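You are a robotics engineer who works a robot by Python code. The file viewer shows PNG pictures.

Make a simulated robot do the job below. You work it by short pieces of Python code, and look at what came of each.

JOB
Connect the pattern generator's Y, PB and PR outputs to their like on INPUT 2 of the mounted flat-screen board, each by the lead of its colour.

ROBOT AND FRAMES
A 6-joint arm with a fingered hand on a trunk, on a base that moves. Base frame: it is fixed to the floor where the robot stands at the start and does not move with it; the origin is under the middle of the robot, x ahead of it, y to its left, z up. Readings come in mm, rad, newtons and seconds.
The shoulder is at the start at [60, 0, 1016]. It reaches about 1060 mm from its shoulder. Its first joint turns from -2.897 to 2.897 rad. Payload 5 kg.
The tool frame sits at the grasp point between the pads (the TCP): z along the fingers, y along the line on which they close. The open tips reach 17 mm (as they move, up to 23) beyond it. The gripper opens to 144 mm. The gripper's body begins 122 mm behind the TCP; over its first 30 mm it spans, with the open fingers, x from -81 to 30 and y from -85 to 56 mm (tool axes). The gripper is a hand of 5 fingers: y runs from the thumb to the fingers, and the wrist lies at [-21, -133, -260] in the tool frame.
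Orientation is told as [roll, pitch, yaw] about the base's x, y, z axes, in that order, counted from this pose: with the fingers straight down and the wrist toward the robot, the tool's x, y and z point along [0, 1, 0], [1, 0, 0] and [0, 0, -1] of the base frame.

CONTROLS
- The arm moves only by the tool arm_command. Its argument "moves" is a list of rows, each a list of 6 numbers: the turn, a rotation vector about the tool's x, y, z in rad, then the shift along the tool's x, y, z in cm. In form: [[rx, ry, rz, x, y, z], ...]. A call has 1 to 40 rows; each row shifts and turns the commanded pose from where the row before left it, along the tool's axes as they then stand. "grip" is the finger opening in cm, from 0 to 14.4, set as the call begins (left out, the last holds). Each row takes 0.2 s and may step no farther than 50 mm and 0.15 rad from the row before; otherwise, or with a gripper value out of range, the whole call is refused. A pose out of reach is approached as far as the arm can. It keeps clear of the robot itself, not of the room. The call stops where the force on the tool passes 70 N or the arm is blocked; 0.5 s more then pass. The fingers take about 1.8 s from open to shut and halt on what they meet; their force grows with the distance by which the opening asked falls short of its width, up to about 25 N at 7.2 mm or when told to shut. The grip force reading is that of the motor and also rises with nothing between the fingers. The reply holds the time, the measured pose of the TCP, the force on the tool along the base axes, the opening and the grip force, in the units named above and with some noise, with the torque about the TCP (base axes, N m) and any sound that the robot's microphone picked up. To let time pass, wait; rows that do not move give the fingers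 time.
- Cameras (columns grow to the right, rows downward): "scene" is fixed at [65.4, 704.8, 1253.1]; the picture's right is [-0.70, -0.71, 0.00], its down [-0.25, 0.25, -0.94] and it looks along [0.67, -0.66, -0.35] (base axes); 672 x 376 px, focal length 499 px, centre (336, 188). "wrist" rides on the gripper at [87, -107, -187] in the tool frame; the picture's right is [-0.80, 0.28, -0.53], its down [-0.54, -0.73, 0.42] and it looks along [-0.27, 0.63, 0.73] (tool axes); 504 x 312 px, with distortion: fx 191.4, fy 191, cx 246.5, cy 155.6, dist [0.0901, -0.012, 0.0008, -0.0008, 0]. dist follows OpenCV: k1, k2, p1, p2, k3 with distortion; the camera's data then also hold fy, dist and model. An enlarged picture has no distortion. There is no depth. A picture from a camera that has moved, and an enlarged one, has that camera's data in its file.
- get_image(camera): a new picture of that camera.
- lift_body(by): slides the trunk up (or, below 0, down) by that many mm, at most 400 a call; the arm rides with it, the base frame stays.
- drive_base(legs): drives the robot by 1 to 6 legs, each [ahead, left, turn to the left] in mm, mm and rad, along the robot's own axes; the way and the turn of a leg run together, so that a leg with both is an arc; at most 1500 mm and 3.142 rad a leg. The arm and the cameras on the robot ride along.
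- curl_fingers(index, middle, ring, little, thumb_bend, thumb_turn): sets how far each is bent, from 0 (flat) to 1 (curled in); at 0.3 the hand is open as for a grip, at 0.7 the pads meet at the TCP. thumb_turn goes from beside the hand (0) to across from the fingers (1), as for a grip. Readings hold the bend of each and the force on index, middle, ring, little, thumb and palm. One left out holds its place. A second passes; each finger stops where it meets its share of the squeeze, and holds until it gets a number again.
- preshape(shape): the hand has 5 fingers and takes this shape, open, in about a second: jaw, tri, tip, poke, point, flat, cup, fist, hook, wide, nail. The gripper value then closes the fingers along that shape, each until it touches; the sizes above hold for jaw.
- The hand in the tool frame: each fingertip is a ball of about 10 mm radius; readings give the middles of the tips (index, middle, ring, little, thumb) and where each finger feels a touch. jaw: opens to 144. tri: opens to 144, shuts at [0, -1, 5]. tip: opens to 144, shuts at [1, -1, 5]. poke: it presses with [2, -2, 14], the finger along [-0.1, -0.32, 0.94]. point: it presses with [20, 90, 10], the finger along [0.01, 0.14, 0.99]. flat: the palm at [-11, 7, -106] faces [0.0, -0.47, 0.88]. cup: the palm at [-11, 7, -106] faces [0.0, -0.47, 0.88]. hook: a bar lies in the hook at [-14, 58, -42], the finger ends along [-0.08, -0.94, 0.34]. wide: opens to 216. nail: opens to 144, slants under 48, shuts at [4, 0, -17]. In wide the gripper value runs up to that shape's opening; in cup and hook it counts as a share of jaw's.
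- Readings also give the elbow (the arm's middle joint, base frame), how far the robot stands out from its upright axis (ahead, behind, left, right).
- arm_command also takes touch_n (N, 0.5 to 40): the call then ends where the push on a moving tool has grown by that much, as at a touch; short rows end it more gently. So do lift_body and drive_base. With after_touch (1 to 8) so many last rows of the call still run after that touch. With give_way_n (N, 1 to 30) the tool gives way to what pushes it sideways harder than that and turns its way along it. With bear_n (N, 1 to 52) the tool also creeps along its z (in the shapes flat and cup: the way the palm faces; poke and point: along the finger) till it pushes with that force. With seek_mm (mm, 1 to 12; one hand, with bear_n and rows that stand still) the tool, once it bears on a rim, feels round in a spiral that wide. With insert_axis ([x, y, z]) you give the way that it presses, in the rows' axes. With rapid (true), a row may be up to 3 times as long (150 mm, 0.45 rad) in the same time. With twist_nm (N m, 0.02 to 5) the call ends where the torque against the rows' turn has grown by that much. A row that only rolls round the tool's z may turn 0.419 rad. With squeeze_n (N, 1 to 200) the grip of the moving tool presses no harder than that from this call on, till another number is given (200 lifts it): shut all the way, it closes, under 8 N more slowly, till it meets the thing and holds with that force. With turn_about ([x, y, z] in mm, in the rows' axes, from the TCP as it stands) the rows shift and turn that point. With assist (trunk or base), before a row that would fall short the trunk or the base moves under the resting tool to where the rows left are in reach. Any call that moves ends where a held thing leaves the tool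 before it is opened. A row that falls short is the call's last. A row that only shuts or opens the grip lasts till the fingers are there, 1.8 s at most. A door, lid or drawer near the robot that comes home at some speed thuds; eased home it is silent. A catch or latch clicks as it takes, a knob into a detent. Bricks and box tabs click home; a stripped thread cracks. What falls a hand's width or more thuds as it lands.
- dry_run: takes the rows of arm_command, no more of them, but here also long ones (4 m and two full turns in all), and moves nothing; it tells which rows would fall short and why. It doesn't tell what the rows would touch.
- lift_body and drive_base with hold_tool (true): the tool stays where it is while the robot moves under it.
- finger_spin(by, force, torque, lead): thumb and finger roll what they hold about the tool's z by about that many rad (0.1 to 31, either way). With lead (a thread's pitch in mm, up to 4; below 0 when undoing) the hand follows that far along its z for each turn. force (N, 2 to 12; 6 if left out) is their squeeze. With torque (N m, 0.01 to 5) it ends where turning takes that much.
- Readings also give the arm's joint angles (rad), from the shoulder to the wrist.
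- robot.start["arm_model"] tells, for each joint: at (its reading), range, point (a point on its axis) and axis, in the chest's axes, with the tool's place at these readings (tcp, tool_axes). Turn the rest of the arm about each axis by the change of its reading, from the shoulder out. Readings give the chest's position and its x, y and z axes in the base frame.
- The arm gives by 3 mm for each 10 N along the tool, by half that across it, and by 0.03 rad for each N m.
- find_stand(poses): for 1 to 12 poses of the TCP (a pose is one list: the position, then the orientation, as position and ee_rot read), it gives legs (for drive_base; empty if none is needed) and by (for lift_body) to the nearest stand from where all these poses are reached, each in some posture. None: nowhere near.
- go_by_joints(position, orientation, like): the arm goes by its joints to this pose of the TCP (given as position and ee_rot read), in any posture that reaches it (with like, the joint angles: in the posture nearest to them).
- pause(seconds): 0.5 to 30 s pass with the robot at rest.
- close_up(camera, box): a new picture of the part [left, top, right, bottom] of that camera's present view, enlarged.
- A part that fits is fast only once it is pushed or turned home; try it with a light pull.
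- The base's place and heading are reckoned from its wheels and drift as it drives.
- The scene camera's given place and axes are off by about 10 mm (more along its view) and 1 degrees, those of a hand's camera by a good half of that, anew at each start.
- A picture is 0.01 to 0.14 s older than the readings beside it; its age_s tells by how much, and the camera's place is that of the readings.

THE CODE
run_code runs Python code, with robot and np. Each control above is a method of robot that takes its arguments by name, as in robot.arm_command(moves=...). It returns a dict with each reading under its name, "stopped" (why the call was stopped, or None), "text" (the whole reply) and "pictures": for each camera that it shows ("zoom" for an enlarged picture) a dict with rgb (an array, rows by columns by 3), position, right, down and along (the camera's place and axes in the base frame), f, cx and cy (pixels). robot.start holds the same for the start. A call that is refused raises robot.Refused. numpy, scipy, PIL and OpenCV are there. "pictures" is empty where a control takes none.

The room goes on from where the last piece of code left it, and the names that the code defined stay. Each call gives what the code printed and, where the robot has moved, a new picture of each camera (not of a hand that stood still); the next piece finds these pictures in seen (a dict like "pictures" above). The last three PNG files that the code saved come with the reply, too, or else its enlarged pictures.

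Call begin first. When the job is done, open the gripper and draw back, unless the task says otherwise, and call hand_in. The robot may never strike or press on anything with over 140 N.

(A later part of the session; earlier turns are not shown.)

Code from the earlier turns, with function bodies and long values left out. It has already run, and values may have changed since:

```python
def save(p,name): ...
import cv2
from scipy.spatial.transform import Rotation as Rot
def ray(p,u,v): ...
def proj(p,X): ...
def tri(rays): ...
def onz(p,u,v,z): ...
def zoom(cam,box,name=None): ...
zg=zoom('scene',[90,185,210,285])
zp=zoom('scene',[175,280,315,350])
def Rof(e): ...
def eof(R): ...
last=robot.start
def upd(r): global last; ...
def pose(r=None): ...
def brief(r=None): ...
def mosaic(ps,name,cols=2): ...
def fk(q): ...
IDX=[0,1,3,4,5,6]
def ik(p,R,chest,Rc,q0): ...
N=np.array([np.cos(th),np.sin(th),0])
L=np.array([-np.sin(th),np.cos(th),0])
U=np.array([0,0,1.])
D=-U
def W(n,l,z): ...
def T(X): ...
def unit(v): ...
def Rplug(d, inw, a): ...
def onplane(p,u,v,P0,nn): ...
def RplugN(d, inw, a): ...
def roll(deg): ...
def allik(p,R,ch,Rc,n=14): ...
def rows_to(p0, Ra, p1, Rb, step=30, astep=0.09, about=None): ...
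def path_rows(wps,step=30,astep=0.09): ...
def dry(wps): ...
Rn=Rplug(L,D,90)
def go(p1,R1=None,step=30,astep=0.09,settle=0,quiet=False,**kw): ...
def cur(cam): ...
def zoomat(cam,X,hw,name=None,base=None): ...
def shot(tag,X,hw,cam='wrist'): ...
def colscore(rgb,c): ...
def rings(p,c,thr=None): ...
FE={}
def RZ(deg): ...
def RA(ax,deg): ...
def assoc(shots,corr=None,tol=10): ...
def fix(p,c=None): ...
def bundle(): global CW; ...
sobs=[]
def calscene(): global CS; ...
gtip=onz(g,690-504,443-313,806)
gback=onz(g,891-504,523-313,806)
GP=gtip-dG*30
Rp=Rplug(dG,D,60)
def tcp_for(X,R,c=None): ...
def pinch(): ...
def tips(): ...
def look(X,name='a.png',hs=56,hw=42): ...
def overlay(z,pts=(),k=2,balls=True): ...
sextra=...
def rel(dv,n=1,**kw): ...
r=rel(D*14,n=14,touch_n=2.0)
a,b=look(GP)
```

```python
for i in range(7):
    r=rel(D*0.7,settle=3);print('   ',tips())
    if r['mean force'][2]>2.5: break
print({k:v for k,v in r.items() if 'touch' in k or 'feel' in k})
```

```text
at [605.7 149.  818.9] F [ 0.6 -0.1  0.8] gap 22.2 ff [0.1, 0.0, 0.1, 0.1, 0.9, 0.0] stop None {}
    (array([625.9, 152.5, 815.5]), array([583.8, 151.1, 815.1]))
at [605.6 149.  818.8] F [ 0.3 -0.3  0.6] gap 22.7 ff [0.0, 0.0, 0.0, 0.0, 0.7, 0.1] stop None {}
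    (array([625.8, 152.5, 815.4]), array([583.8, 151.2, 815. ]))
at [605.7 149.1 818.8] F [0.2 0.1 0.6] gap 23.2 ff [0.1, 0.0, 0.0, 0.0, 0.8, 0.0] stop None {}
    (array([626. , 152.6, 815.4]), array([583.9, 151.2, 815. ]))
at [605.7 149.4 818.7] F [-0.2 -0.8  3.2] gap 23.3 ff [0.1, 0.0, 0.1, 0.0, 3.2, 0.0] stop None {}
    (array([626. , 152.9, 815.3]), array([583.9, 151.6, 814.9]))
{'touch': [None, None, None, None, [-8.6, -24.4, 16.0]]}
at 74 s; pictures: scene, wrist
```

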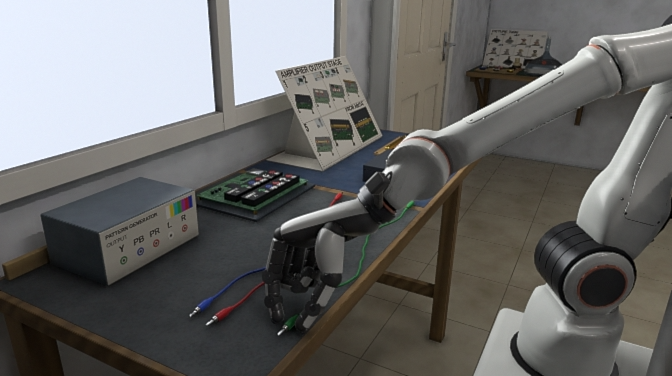

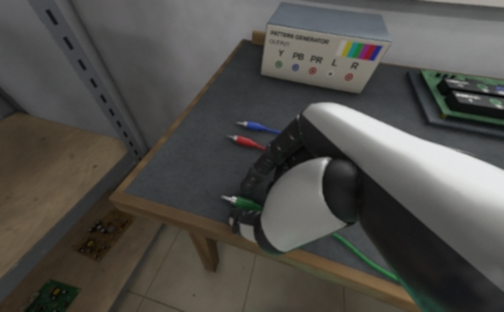

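```python
rel(U*0.8-N*0.5,settle=2)
r=upd(robot.arm_command(moves=[[0]*6]*5,grip=0,squeeze_n=6));brief();print(r['fingertips'],r.get('touch'))
a,b=look(GP,'a.png')
r=rel(U*6,n=3,settle=3);print(r['fingertips'],r.get('touch'))
a,b=look(GP,'b.png')
```

```text
at [605.5 148.9 819.1] F [ 0.7 -0.6  2.1] gap 21.1 ff [0.1, 0.0, 0.1, 0.1, 2.2, 0.0] stop None {}
t 76.7 pos [533.1, 323.4, 819.1] rot [0.523, 0.002, 0.313] F [0.2, -0.7, 2.5] T [0.0, 0.02, -0.01] gap 3.7 gf 5.6 ff [2.9, 0.0, 0.0, 0.0, 3.4, 0.0] stop None
[[3.3, 9.2, 4.6], [-11.9, -3.5, -78.8], [-36.2, -6.9, -89.4], [-51.7, -9.4, -96.3], [0.1, -10.5, 3.1]] [[-0.8, 3.3, 9.0], None, None, None, [-1.8, -2.9, 9.3]]
at [605.6 148.6 823.7] F [-0.2  0.4 -0. ] gap 0.3 ff [0.0, 0.0, 0.0, 0.0, 0.0, 0.1] stop stopped in row 5: the held thing left the tool; the commanded pose is now the measured one {}
[[1.3, 8.2, 6.5], [-12.2, -5.1, -69.3], [-35.8, -9.8, -81.2], [-52.2, -11.6, -90.1], [-1.0, -7.8, 3.4]] None
at 78 s; pictures: scene, wrist, a.png, b.png
```

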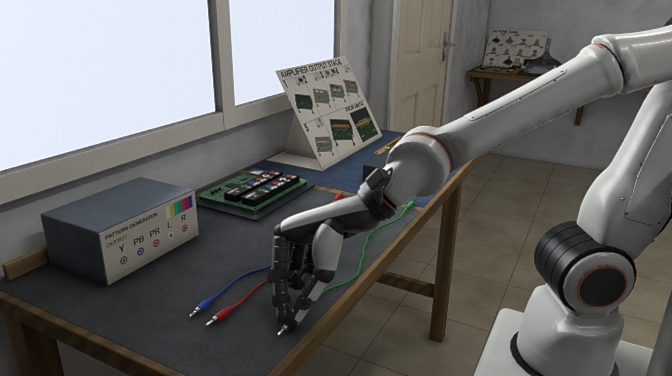

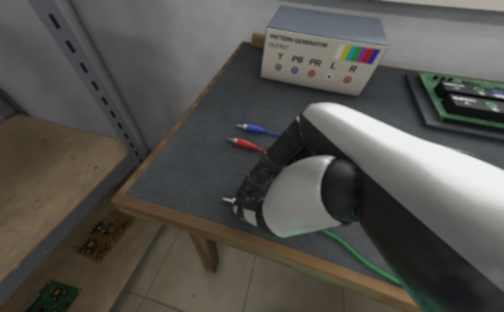

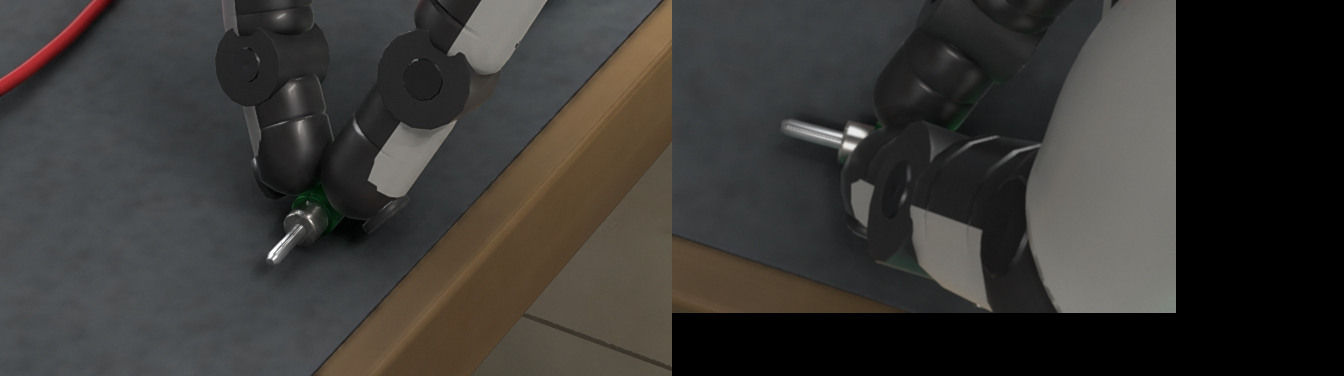

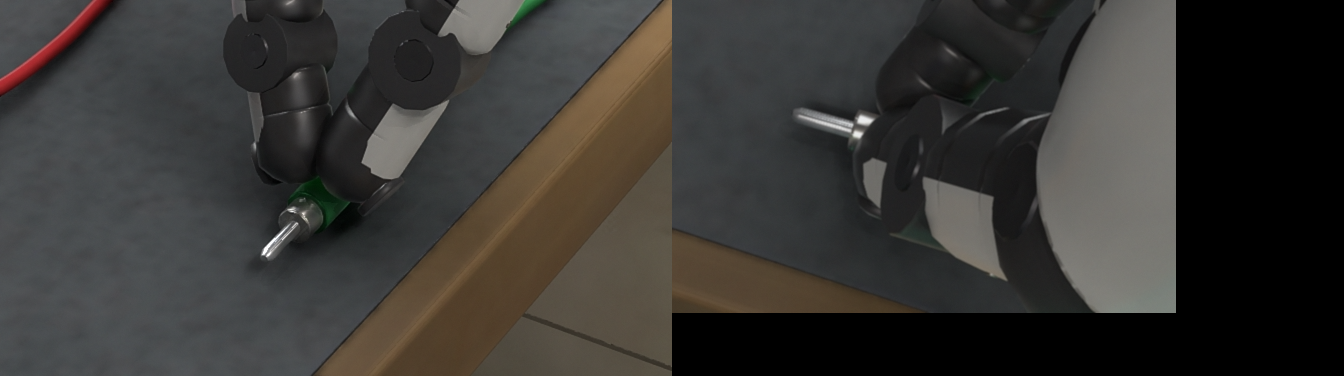

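```python
rel(U*15,n=3,grip=2.4,squeeze_n=200)
go(W(640,150,890),Rplug(L,D,90),settle=2)
r=upd(robot.preshape(shape='nail'))
r=upd(robot.arm_command(moves=[[0]*6]*7,grip=2.4));print(r['fingertips'],r['finger_gap'])
p,R=pose()
a=zoomat('scene',p+U*60,90,base=fix(cur('scene')));b=zoomat('wrist',GP,45,base=fix(cur('wrist')));c=zoomat('wrist',p+U*20,45,base=fix(cur('wrist')));d=zoomat('scene',GP,56,base=fix(cur('scene')))
mosaic([a,b,d,c],'a.png');b=fix(b);d=fix(d)
```

```text
at [606.  149.  837.5] F [-0.6  0.4  0.3] gap 22.8 ff [0.0, 0.2, 0.0, 0.0, 0.0, 0.0] stop None {}
at [639.  149.6 892.3] err 2.6 aerr 0.006 F [ 0.6 -0.6  0.8] gap 22.9 q [-0.78 -0.2   2.03 -0.86  1.06  0.77] stop None
[[3.5, 23.0, -16.9], [-11.3, -6.1, -66.6], [-34.8, -10.2, -79.3], [-50.8, -12.5, -87.5], [3.1, -24.0, -17.0]] 23.9
at 85 s; pictures: scene, wrist, a.png
```

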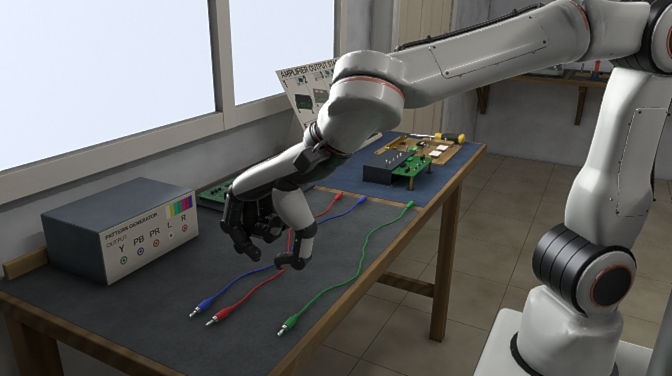

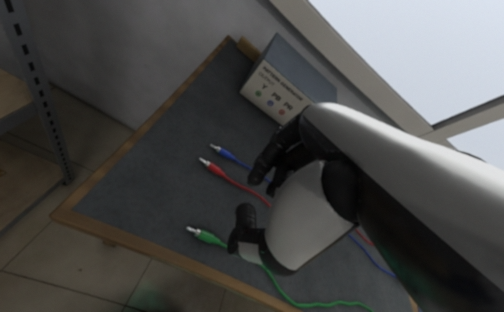

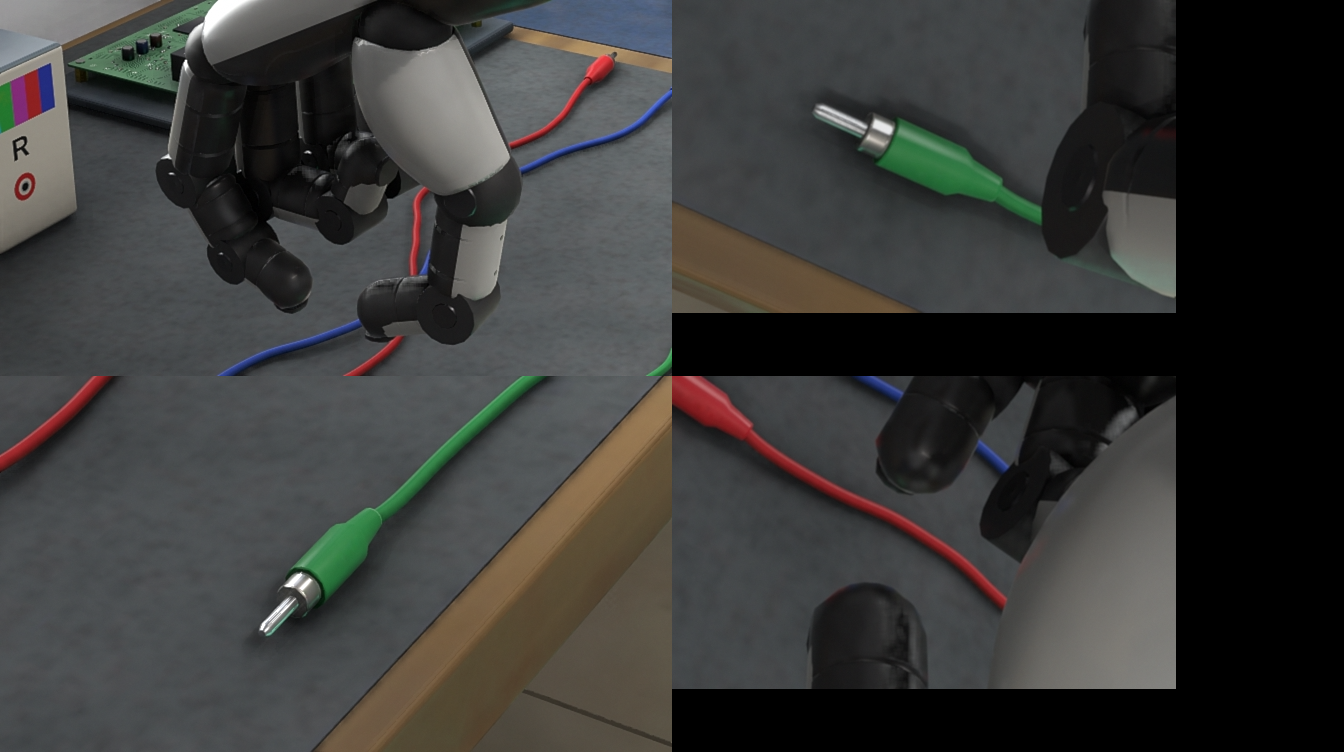

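```python
gtip=onz(b,816-672,108,807);gback=onz(b,999-672,190,807);print(T(gtip),T(gback), T(onz(d,262,632-376,807)),T(onz(d,381,518-376,807)))
dG=unit(gtip-gback);GP=gtip-dG*31
Rp=Rplug(dG,D,90)
def mid(): f=np.array(last['fingertips']);return (f[0]+f[4])/2
def place(X,R,c=None,tol=0.7,tries=4,**kw):
    # bring tool point c (default: middle of the pinch) to X
    for i in range(tries):
        cc=mid() if c is None else c
        p,Rm=pose();e=X-(p+Rm@cc);ae=Rot.from_matrix(Rm.T@R).magnitude()
        if np.linalg.norm(e)<tol and ae<0.012: break
        k=1 if np.linalg.norm(e)>4 or ae>0.03 else 0.75
        go(p+(X-R@cc-p)*k if ae>0.012 else p+e*k,R if ae>0.012 else Rm,settle=2,quiet=True,**kw)
        if last['stopped']: print('STOP',last['stopped']);break
    cc=mid() if c is None else c
    p,Rm=pose();print('placed',T(p+Rm@cc).round(1),'err',T(X-(p+Rm@cc)).round(1),'aerr',round(float(Rot.from_matrix(Rm.T@R).magnitude()),3),'F',T(np.array(last.get('mean force',last['wrist_force']))).round(1),'q',np.array(last['joint angles'])[IDX].round(2))
t=dry([(GP+U*40-Rp@mid(),Rp),(GP+U*2-Rp@mid(),Rp)])['text'];print(t)
if t.startswith('every'):
    place(GP+U*35,Rp,tol=2);place(GP+U*12,Rp,step=10)
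    a,b=look(GP)
    mosaic([overlay(a,[gtip,gback],1),overlay(b,[gtip,gback],1)],'a.png')
```

```text
[603.343 180.206 807.   ] [605.342 128.439 807.   ] [604.236 181.818 807.   ] [603.923 129.842 807.   ]
every row is in reach
fingertips at the last pose, as now bent (base frame): [[554.0, 331.0, 807.0], [533.0, 306.0, 858.0], [537.0, 284.0, 870.0], [540.0, 268.0, 880.0], [511.0, 314.0, 808.0]]
placed [604.4 148.6 841.9] err [0.1 0.6 0.1] aerr 0.003 F [ 0.2 -0.1 -0.7] q [-0.83 -0.23  2.22 -0.9   0.91  0.94]
placed [604.3 149.4 819.1] err [ 0.2 -0.2 -0.1] aerr 0.004 F [-0.   0.3 -0.3] q [-0.83 -0.21  2.26 -0.92  0.85  1.02]
at 88 s; pictures: scene, wrist, a.png
```

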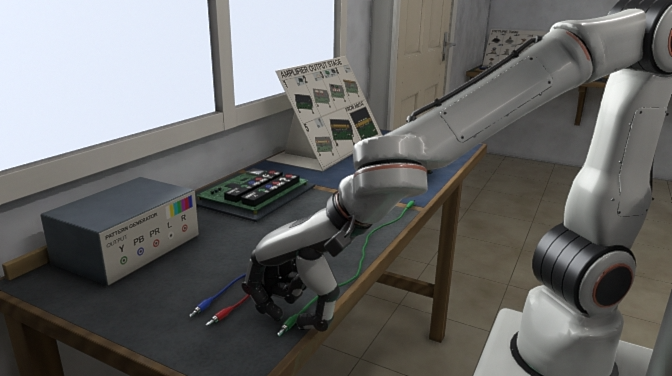

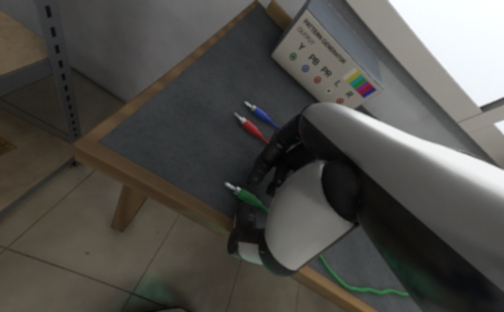

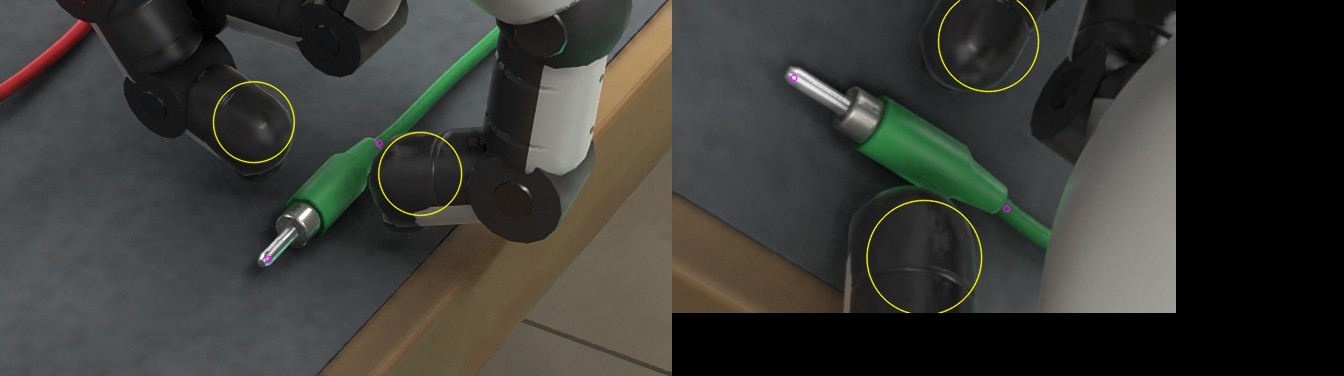

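```python
def fst(r=None):
    r=r or last
    print('  tips',tips(),'f',r['fingertips'][0],r['fingertips'][4],'touch',r.get('touch'),'ff',r['finger forces'],'gap',r['finger_gap'],'gf',r['grip_force'],'F',T(np.array(r.get('mean force',r['wrist_force']))).round(1),'stop',r['stopped'])
rel(D*4,n=2)
r=upd(robot.arm_command(moves=[[0]*6]*6,bear_n=3));fst()
r=upd(robot.arm_command(moves=[[0]*6]*6,grip=0,squeeze_n=5,bear_n=3));fst()
a,b=look(GP,'a.png')
r=rel(U*10,n=3,settle=3);fst()
a,b=look(GP,'b.png')
```

```text
at [605.  148.6 797. ] F [-0.1  0.1  0.2] gap 23.9 ff [0.0, 0.1, 0.0, 0.0, 0.0, 0.1] stop None {}
  tips (array([627.9, 151.3, 810.9]), array([581.8, 149. , 812.1])) f [3.5, 23.0, -16.9] [2.9, -23.1, -18.1] touch [[9.5, 16.0, -6.2], None, None, None, [-2.1, -16.6, -5.7]] ff [3.2, 0.1, 0.0, 0.0, 0.3, 0.0] gap 24.1 gf 0.1 F [ 0.3 -0.3  1.6] stop None
  tips (array([616.2, 152.5, 811.6]), array([589.4, 148.9, 811.8])) f [5.4, 11.8, -17.9] [2.7, -15.1, -17.9] touch [[5.4, 5.4, -13.6], None, None, None, [4.0, -6.1, -13.7]] ff [3.0, 0.0, 0.0, 0.0, 2.8, 0.0] gap 6.8 gf 4.7 F [ 1.3 -0.3  2.6] stop None
at [604.8 146.8 803.8] F [ 0.1  0.5 -0.2] gap 5.3 ff [2.4, 0.0, 0.1, 0.0, 2.3, 0.0] stop None {}
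  tips (array([616.7, 151.8, 819.5]), array([591.1, 149.6, 822.3])) f [4.6, 12.0, -15.8] [3.3, -13.6, -18.4] touch [[1.0, 4.2, -11.1], None, None, None, [-0.2, -5.8, -10.3]] ff [2.4, 0.0, 0.1, 0.0, 2.3, 0.0] gap 5.3 gf 5.0 F [ 0.1  0.5 -0.2] stop None
at 94 s; pictures: scene, wrist, a.png, b.png
```

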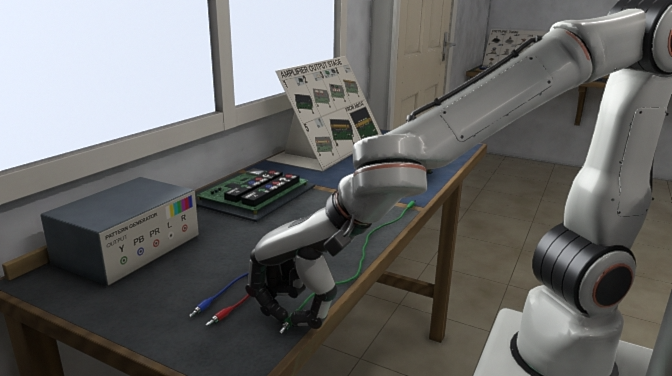

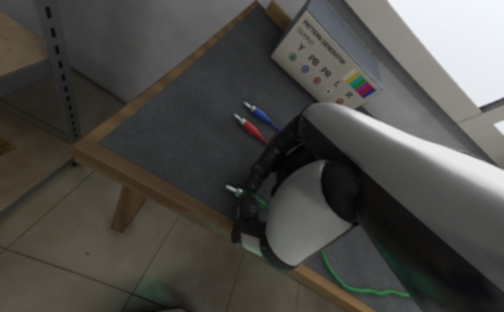

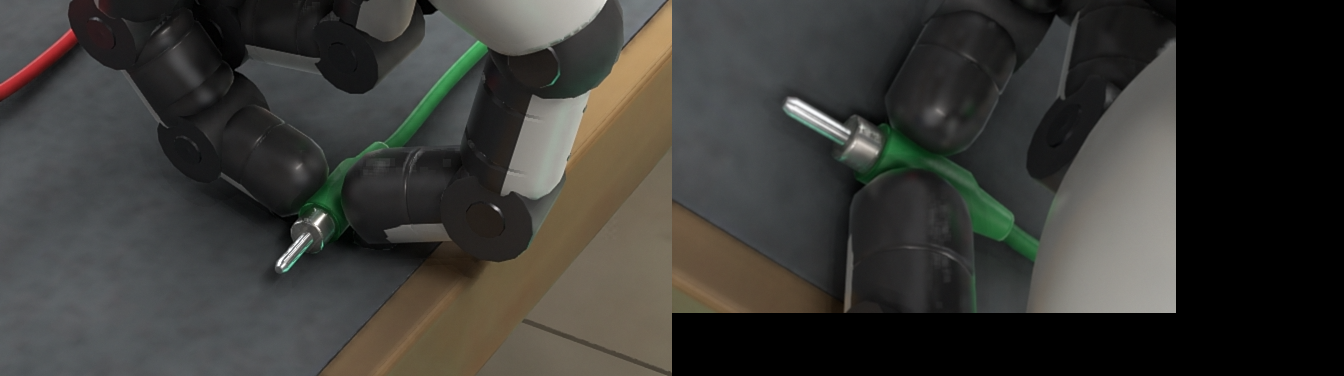

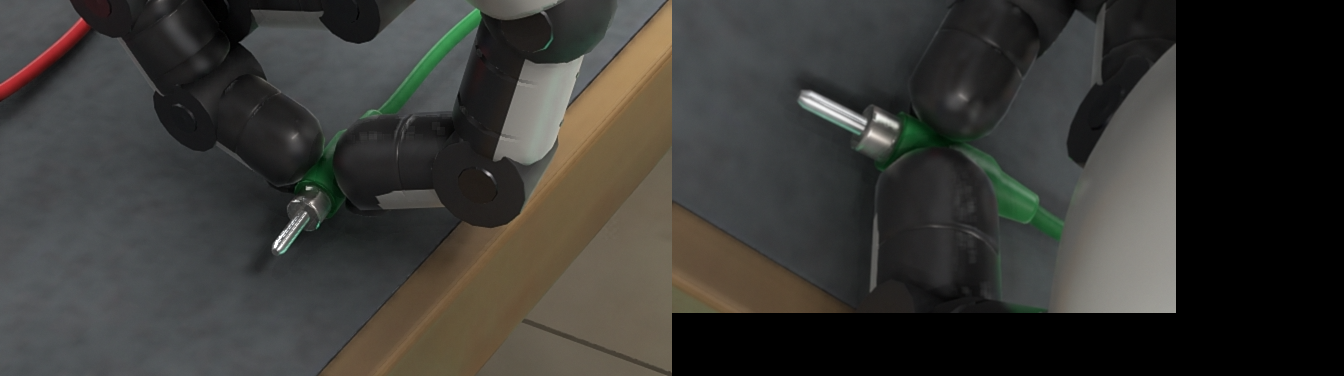

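```python
r=upd(robot.arm_command(moves=[[0]*6]*5,grip=0,squeeze_n=10));fst()
a,b=look(GP,'a.png')
if last['finger_gap']>3:
    r=upd(robot.arm_command(moves=[[0]*6]*5,grip=0,squeeze_n=16));fst()
    r=upd(robot.pause(seconds=2));fst()
    a,b=look(GP,'b.png')
```

```text
tips (array([615.5, 152. , 819.1]), array([591.1, 149.6, 822.2])) f [4.9, 10.8, -15.5] [3.3, -13.6, -18.4] touch [[-0.8, 3.6, -9.3], None, None, None, [-1.0, -5.2, -9.2]] ff [7.8, 0.1, 0.0, 0.0, 7.5, 0.0] gap 3.1 gf 10.8 F [-0.3  0.  -0.2] stop None
  tips (array([615.5, 152. , 819.1]), array([591.4, 149.4, 821.9])) f [4.9, 10.8, -15.5] [3.1, -13.4, -18.1] touch [[0.0, 4.1, -9.5], None, None, None, [-0.6, -5.5, -9.1]] ff [13.9, 0.0, 0.1, 0.0, 13.5, 0.1] gap 1.8 gf 16.0 F [-0.1 -0.  -0.2] stop None
  tips (array([615.5, 152. , 819.1]), array([591.4, 149.4, 821.9])) f [4.9, 10.8, -15.5] [3.1, -13.4, -18.1] touch [[0.2, 3.6, -9.6], None, None, None, [-0.8, -4.4, -8.2]] ff [13.8, 0.0, 0.1, 0.0, 13.5, 0.0] gap 1.8 gf 15.8 F [-0.1  0.   0. ] stop None
at 98 s; pictures: scene, wrist, a.png, b.png
```

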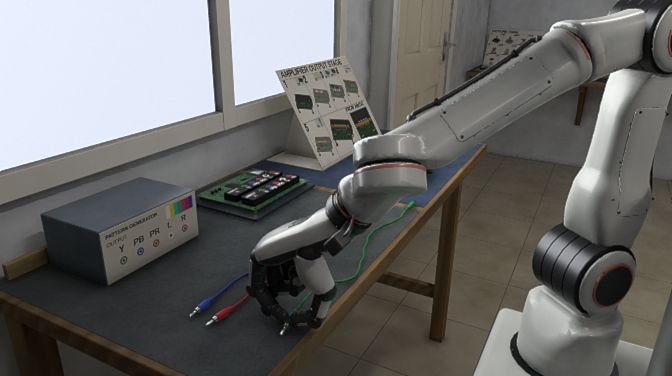

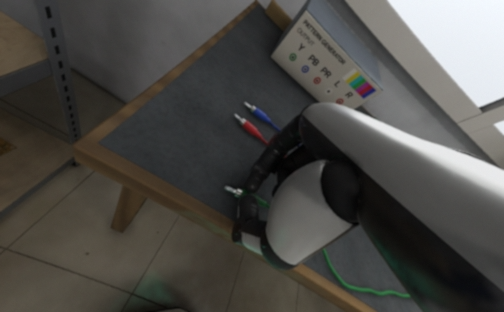

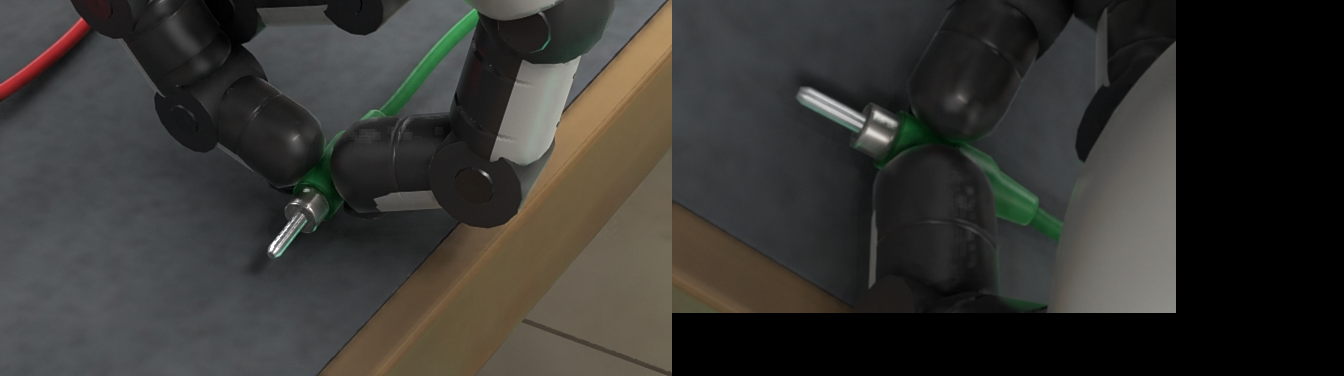

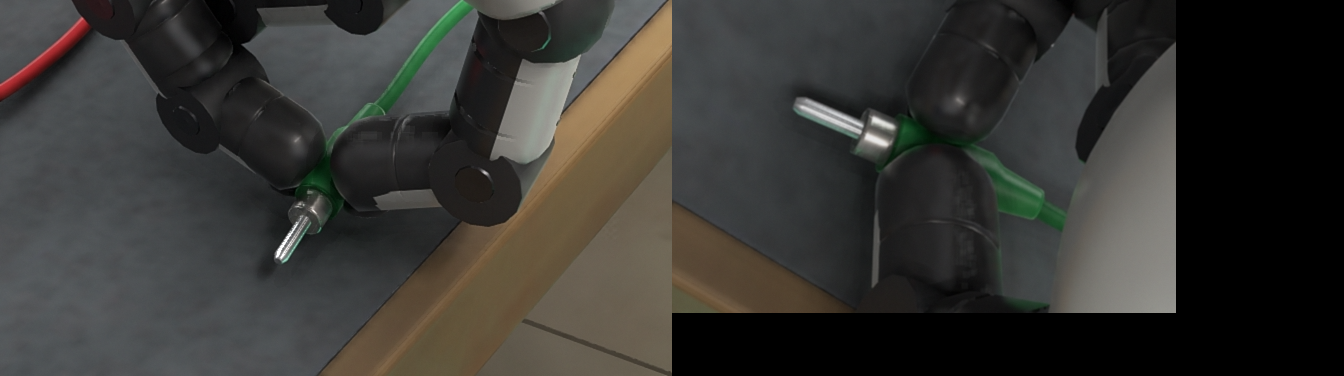

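```python
def toT(X): p,R=pose();return R.T@(X-p)
def plugfit(a,b,ta,ra,tb,rb):
    X,e1=tri([ray(a,*ta),ray(b,*tb)]);Y,e2=tri([ray(a,*ra),ray(b,*rb)])
    p,R=pose();d=unit(X-Y)
    print('tip',T(X).round(1),e1,'rear',T(Y).round(1),e2,'len',np.linalg.norm(X-Y).round(1),'dir',T(d).round(3),'| tool tip',toT(X).round(1),'dir',(R.T@d).round(3))
    return toT(X),R.T@d
PROF=[(0,0.9),(2,2),(14,2),(14,5),(19.5,5),(19.5,6.5),(40,6.5),(43,5),(52,3.3)]
def drawplug(im,z,tip,d,k):
    S=lambda X:tuple(int(round(((c+0.5)*k-0.5)*16)) for c in proj(z,X))
    s=unit(np.cross(d,tip-d*25-z['position']))
    for sg in(1,-1):
        P=[S(tip-d*t+s*sg*r_) for t,r_ in PROF]
        for i in range(len(P)-1): cv2.line(im,P[i],P[i+1],(255,0,255),1,cv2.LINE_AA,4)
    return im
def showplug(a,b,name='a.png',k=2,pts=(),vertical=True):
    p,R=pose();tip=p+R@ptip;d=R@pdir
    mosaic([drawplug(overlay(z,pts,k,False),z,tip,d,k) for z in(a,b)],name,1 if vertical else 2)
ptip,pdir=plugfit(a,b,(277,262),(374,108),(123,104),(371,203))
showplug(a,b)
```

```text
tip [601.9 177.  803.8] [1.2, 1.2] rear [608.1 124.4 813.4] [1.03, 1.03] len 53.8 dir [-0.116  0.977 -0.179] | tool tip [30.3 -1.8 -0.1] dir [ 0.981 -0.08   0.179]
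at 98 s; pictures: a.png
```

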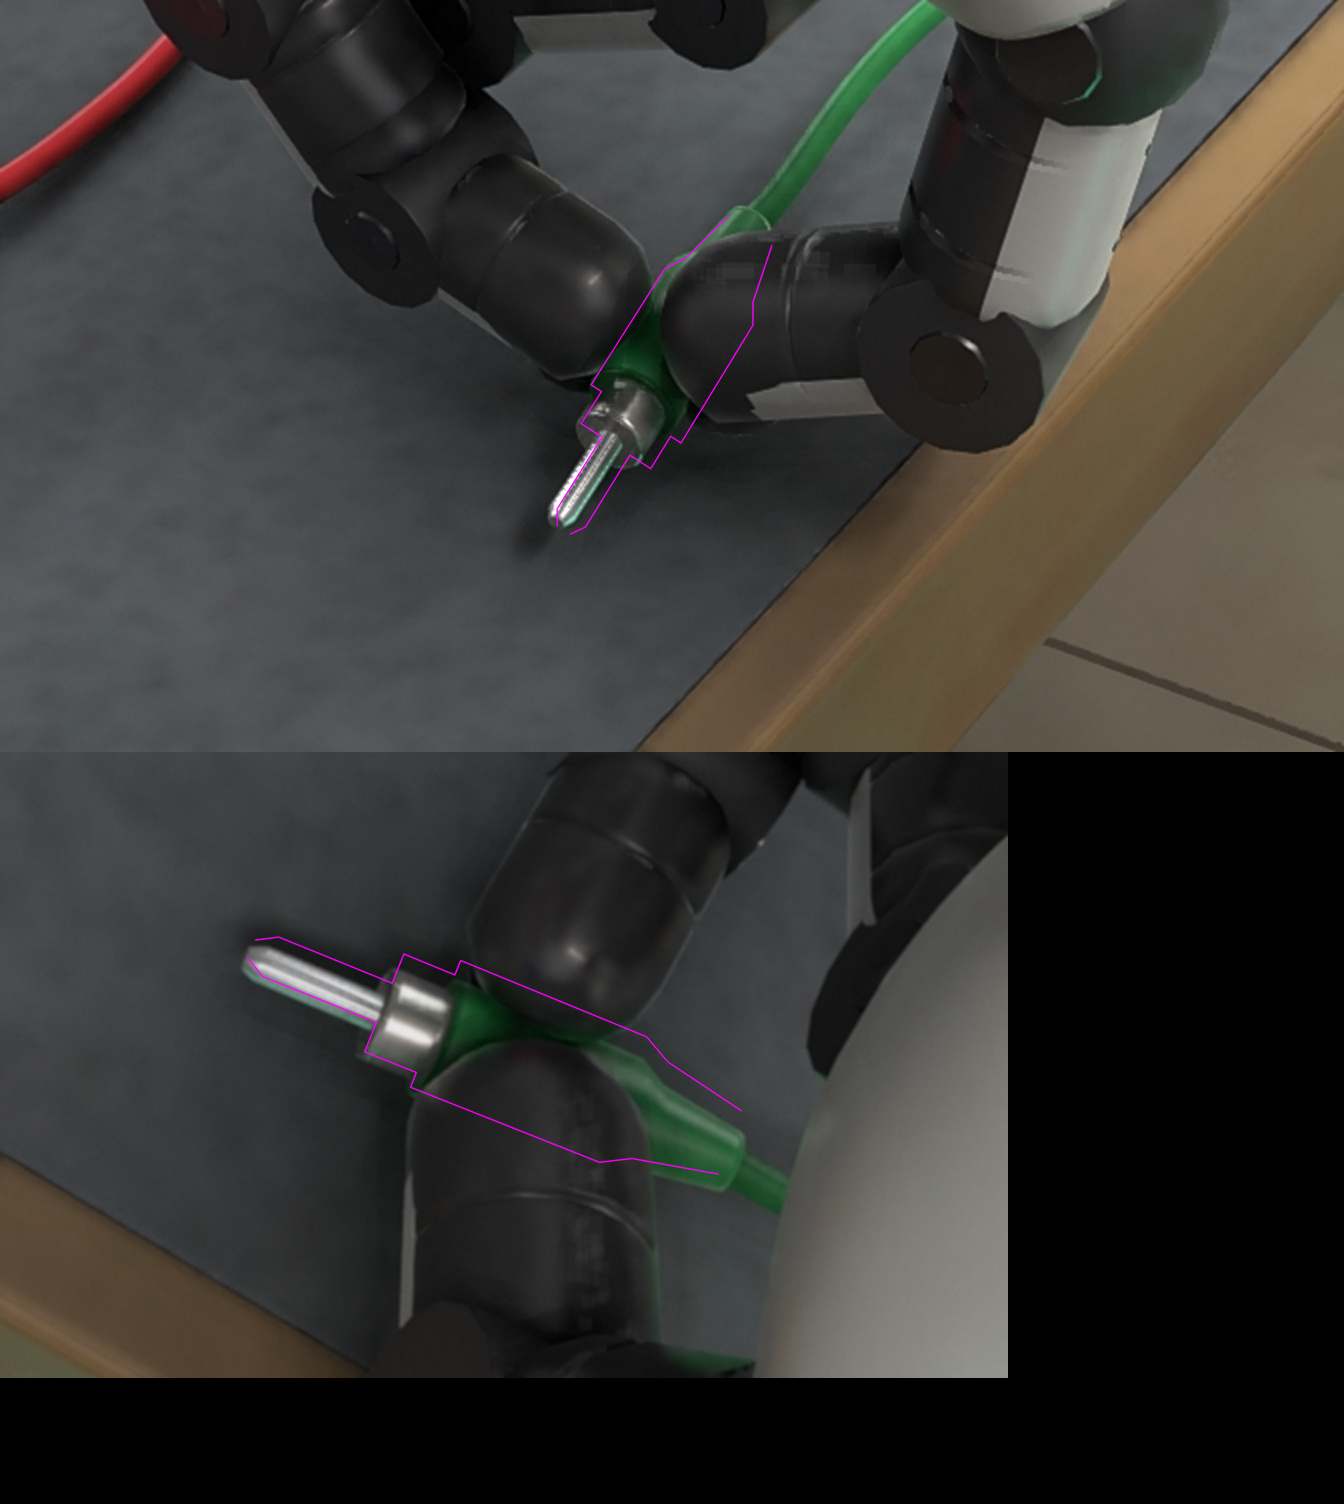

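```python
ptip=np.array([32,-1.8,-2.5]);pdir=unit([0.985,-0.08,0.15])
def tipW(): p,R=pose();return p+R@ptip
views=[]
def pview():
    X=tipW()-pose()[1]@pdir*20
    a=zoomat('scene',X,50,base=fix(cur('scene')));b=zoomat('wrist',X,40,base=fix(cur('wrist')))
    views.append((a,b,pose()));return a,b
rel(U*40,n=4)
ims=[]
for X,R in [(W(690,170,880),RZ(-20)@Rn),(W(770,150,880),RZ(-50)@Rn),(W(820,160,870),RZ(-85)@Rn)]:
    t=dry([(X-R@ptip,R)])['text']
    if not t.startswith('every'): print(t);break
    go(X-R@ptip,R,step=15,astep=0.06,settle=3)
    if last['stopped']: break
    ims+=list(pview())
fst()
mosaic(ims,'a.png')
```

```text
at [604.3 147.2 843.1] F [0.4 0.4 0.4] gap 1.8 ff [13.8, 0.0, 0.1, 0.0, 13.5, 0.0] stop None {}
at [681.4 139.9 876.6] err 1.3 aerr 0.006 F [ 0.3 -0.5 -0.2] gap 1.5 q [-0.78 -0.02  1.89 -1.02  1.26  1.04] stop None
at [746.7 128.7 878.1] err 0.9 aerr 0.005 F [-0.3  0.2 -0.4] gap 1.4 q [-0.72  0.26  1.54 -1.16  1.67  1.22] stop None
at [789.  155.5 867.6] err 0.7 aerr 0.01 F [-0.  0.  0.] gap 1.4 q [-0.69  0.68  0.96 -1.43  2.36  1.23] stop None
  tips (array([795.2, 145.5, 883.7]), array([791. , 169.4, 884.5])) f [5.4, 10.6, -16.0] [3.4, -13.6, -16.9] touch [[-0.7, 4.0, -9.6], None, None, None, [0.1, -4.9, -10.2]] ff [15.3, 0.0, 0.0, 0.0, 14.1, 0.0] gap 1.4 gf 15.7 F [-0.  0.  0.] stop None
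at 107 s; pictures: scene, wrist, a.png
```

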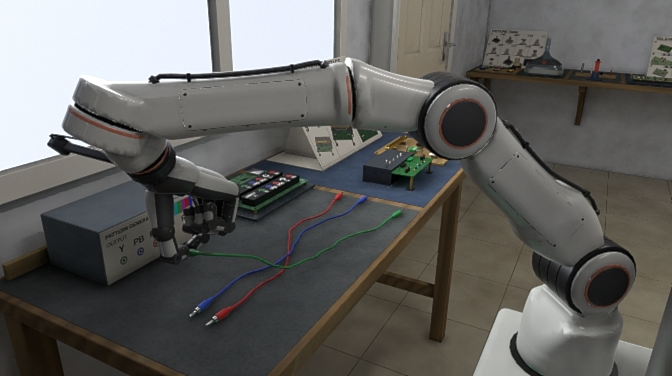

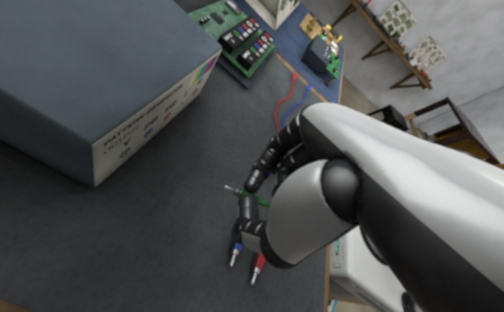

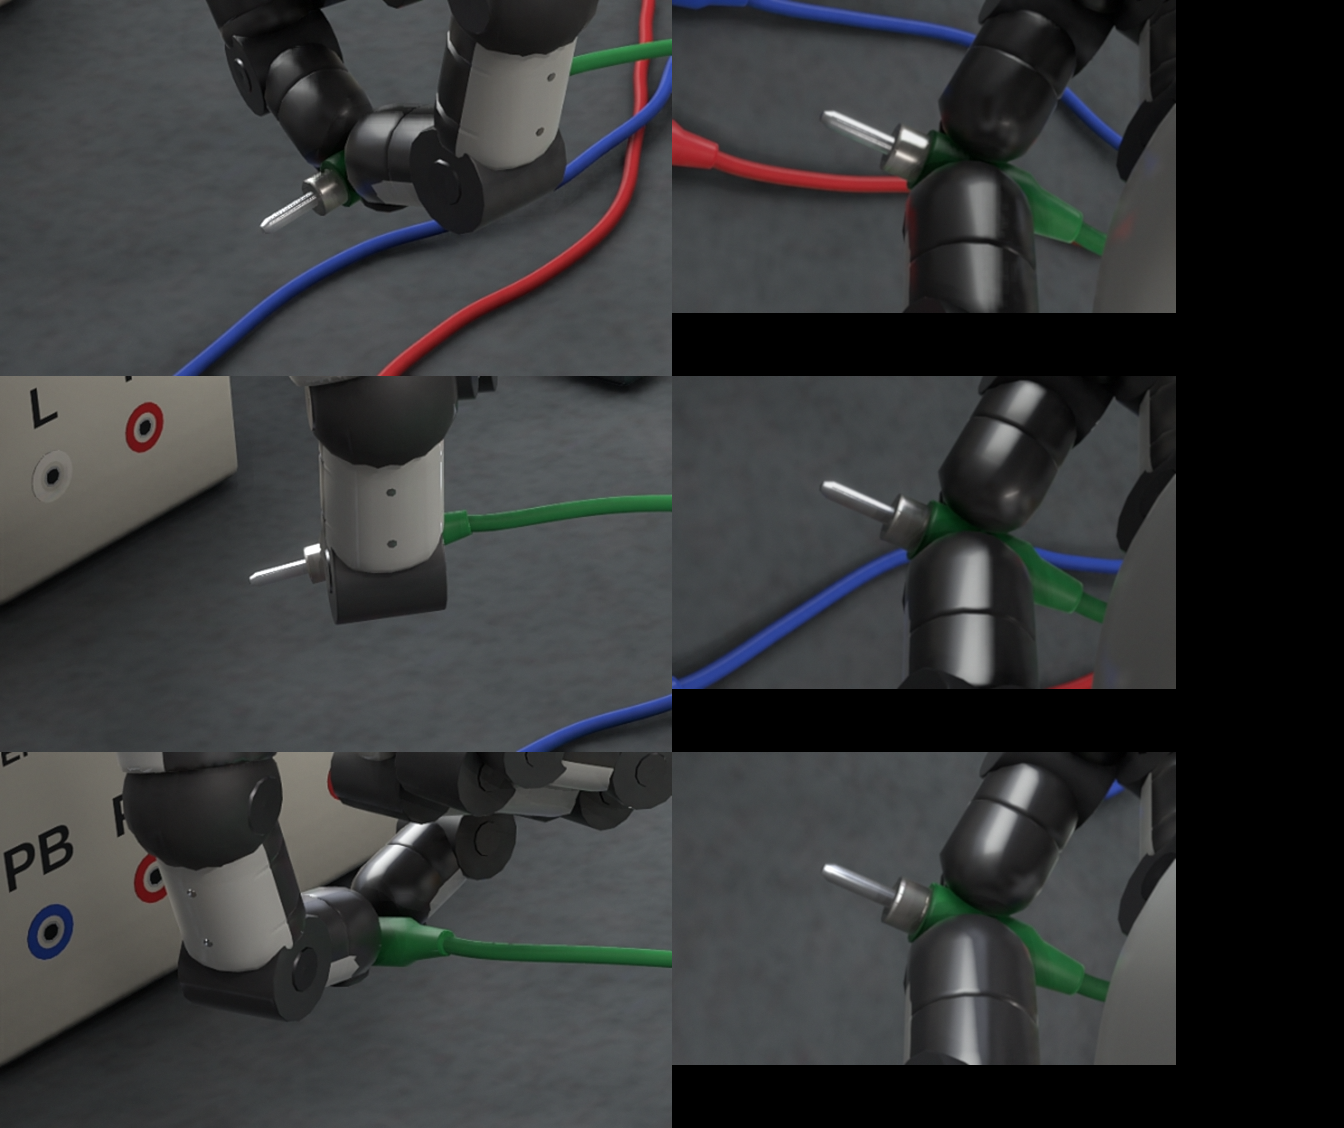

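```python
def rayT(z,uv,ps):
    o,d=ray(z,*uv);p,R=ps;return R.T@(o-p),R.T@d
for i,(ta,ra,tb,rb) in enumerate([((261,227),None,(151,115),(408,229)),((250,203),(469,145),(150,109),(407,222)),(None,(448,190),(152,115),(409,227))]):
    a,b,ps=views[i]
    if ta: print(i,'tip',*tri([rayT(a,ta,ps),rayT(b,tb,ps)]))
    if ra: print(i,'rear',*tri([rayT(a,ra,ps),rayT(b,rb,ps)]))
print('scene only tip',*tri([rayT(views[0][0],(261,227),views[0][2]),rayT(views[1][0],(250,203),views[1][2])]))
print('scene only rear',*tri([rayT(views[2][0],(448,190),views[2][2]),rayT(views[1][0],(469,145),views[1][2])]))
# generator sockets as the scene camera sees them, on a level row
zgf=fix(zg)
for z,k,uv in sobs[8:]:
    print(k,T(FE[k][0]).round(1),T(onplane(zgf,*uv,W(923.5,0,0),N)).round(1),T(onz(zgf,*uv,834.5)).round(1))
```

```text
0 tip [ 43.28  -17.567 -29.56 ] [4.05, 4.05]
1 tip [ 37.012 -14.695 -24.684] [1.78, 1.78]
1 rear [-10.92  -10.276 -30.483] [2.79, 2.79]
2 rear [-14.757  -5.116 -24.931] [4.09, 4.09]
scene only tip [ 36.871   2.738 -17.318] [0.31, 0.31]
scene only rear [-12.896   1.777 -25.823] [0.9, 0.9]
GY [923.2 174.6 834.6] [923.5 174.7 834.1] [922.8 175.3 834.5]
GPB [923.7 138.9 834.7] [923.5 139.1 834.3] [923.2 139.3 834.5]
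GPR [924.9 102.6 833.6] [923.5 103.5 834.5] [923.5 103.5 834.5]
GR [926.9  30.5 831.7] [923.5  32.3 835. ] [924.2  31.6 834.5]
at 107 s; pictures: none, as the robot has not moved
```

```python
def rayT(z,uv,ps):
    o,d=ray(fix(z),*uv);p,R=ps;return R.T@(o-p),R.T@d
picks=[((261,227),None,(151,115),(408,229)),((250,203),(469,145),(150,109),(407,222)),(None,(448,190),(152,115),(409,227))]
for i,(ta,ra,tb,rb) in enumerate(picks):
    a,b,ps=views[i]
    if ta: print(i,'tip',*tri([rayT(a,ta,ps),rayT(b,tb,ps)]))
    if ra: print(i,'rear',*tri([rayT(a,ra,ps),rayT(b,rb,ps)]))
print('scene only tip',*tri([rayT(views[0][0],(261,227),views[0][2]),rayT(views[1][0],(250,203),views[1][2])]))
print('scene only rear',*tri([rayT(views[2][0],(448,190),views[2][2]),rayT(views[1][0],(469,145),views[1][2])]))
for a,b,ps in views:
    p,R=ps;print(R.T@(b['position']-p),R.T@b['along'],R.T@b['right'])
```

```text
0 tip [33.157 -3.328 -5.028] [0.05, 0.05]
1 tip [32.572 -0.903 -3.389] [0.74, 0.74]
1 rear [-18.671   0.881 -13.272] [0.11, 0.11]
2 rear [-19.764   0.839 -12.137] [0.01, 0.01]
scene only tip [31.938 -1.191 -3.791] [0.17, 0.17]
scene only rear [-18.866   2.028 -12.066] [0.65, 0.65]
[  88.566 -106.948 -186.435] [-0.269  0.628  0.731] [-0.794  0.286 -0.537]
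[  89.    -106.227 -187.455] [-0.268  0.627  0.731] [-0.797  0.282 -0.534]
[  87.812 -106.466 -186.638] [-0.268  0.626  0.732] [-0.796  0.284 -0.534]
at 107 s; pictures: none, as the robot has not moved
```

```python
ptip=np.array([32.5,-1.6,-3.9]);pdir=unit(ptip-np.array([-19.2,0.9,-12.6]))
def align(R,d):
    # smallest turn of R so that the plug points along d
    v=R@pdir;ax=np.cross(v,d);s=np.linalg.norm(ax)
    return R if s<1e-9 else Rot.from_rotvec(ax/s*np.arctan2(s,v@d)).as_matrix()@R
NG=unit(N+0.008*L)
GS={'Y':W(923.1,174.9,834.5),'PB':W(923.4,139.1,834.5),'PR':W(923.7,103.3,834.5)}
Ri=align(Rplug(NG,roll(28),90),NG)
X=GS['Y']
t=dry([(X-NG*50+U*15-Ri@ptip,Ri),(X-NG*15-Ri@ptip,Ri),(X+NG*15-Ri@ptip,Ri)])['text'];print(t)
if t.startswith('every'):
    go(X-NG*50+U*15-Ri@ptip,Ri,step=15,astep=0.06)
    place(X-NG*15,Ri,c=ptip,step=10)
    a,b=look(X-NG*20);fst()
    showplug(a,b,pts=[X,X-NG*15])
```

```text
every row is in reach
fingertips at the last pose, as now bent (base frame): [[818.0, 425.0, 835.0], [797.0, 400.0, 899.0], [773.0, 394.0, 905.0], [756.0, 388.0, 911.0], [811.0, 444.0, 848.0]]
at [841.9 178.2 842.8] err 1.6 aerr 0.006 F [0.  0.1 0. ] gap 1.2 q [-0.52  0.54  1.16 -0.72  1.72  1.72] stop None
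placed [908.4 174.4 836.1] err [-0.3  0.4 -1.6] aerr 0.004 F [ 0.3  0.  -0.2] q [-0.5   0.65  1.03 -0.73  1.74  1.69]
  tips (array([878.9, 161. , 836.9]), array([878.6, 181.8, 848.6])) f [5.1, 11.1, -15.6] [3.8, -12.8, -16.3] touch [[0.6, 4.6, -8.4], None, None, None, [1.6, -5.0, -10.2]] ff [14.7, 0.1, 0.0, 0.0, 13.9, 0.0] gap 1.2 gf 16.0 F [ 0.3  0.  -0.2] stop None
at 113 s; pictures: scene, wrist, a.png
```

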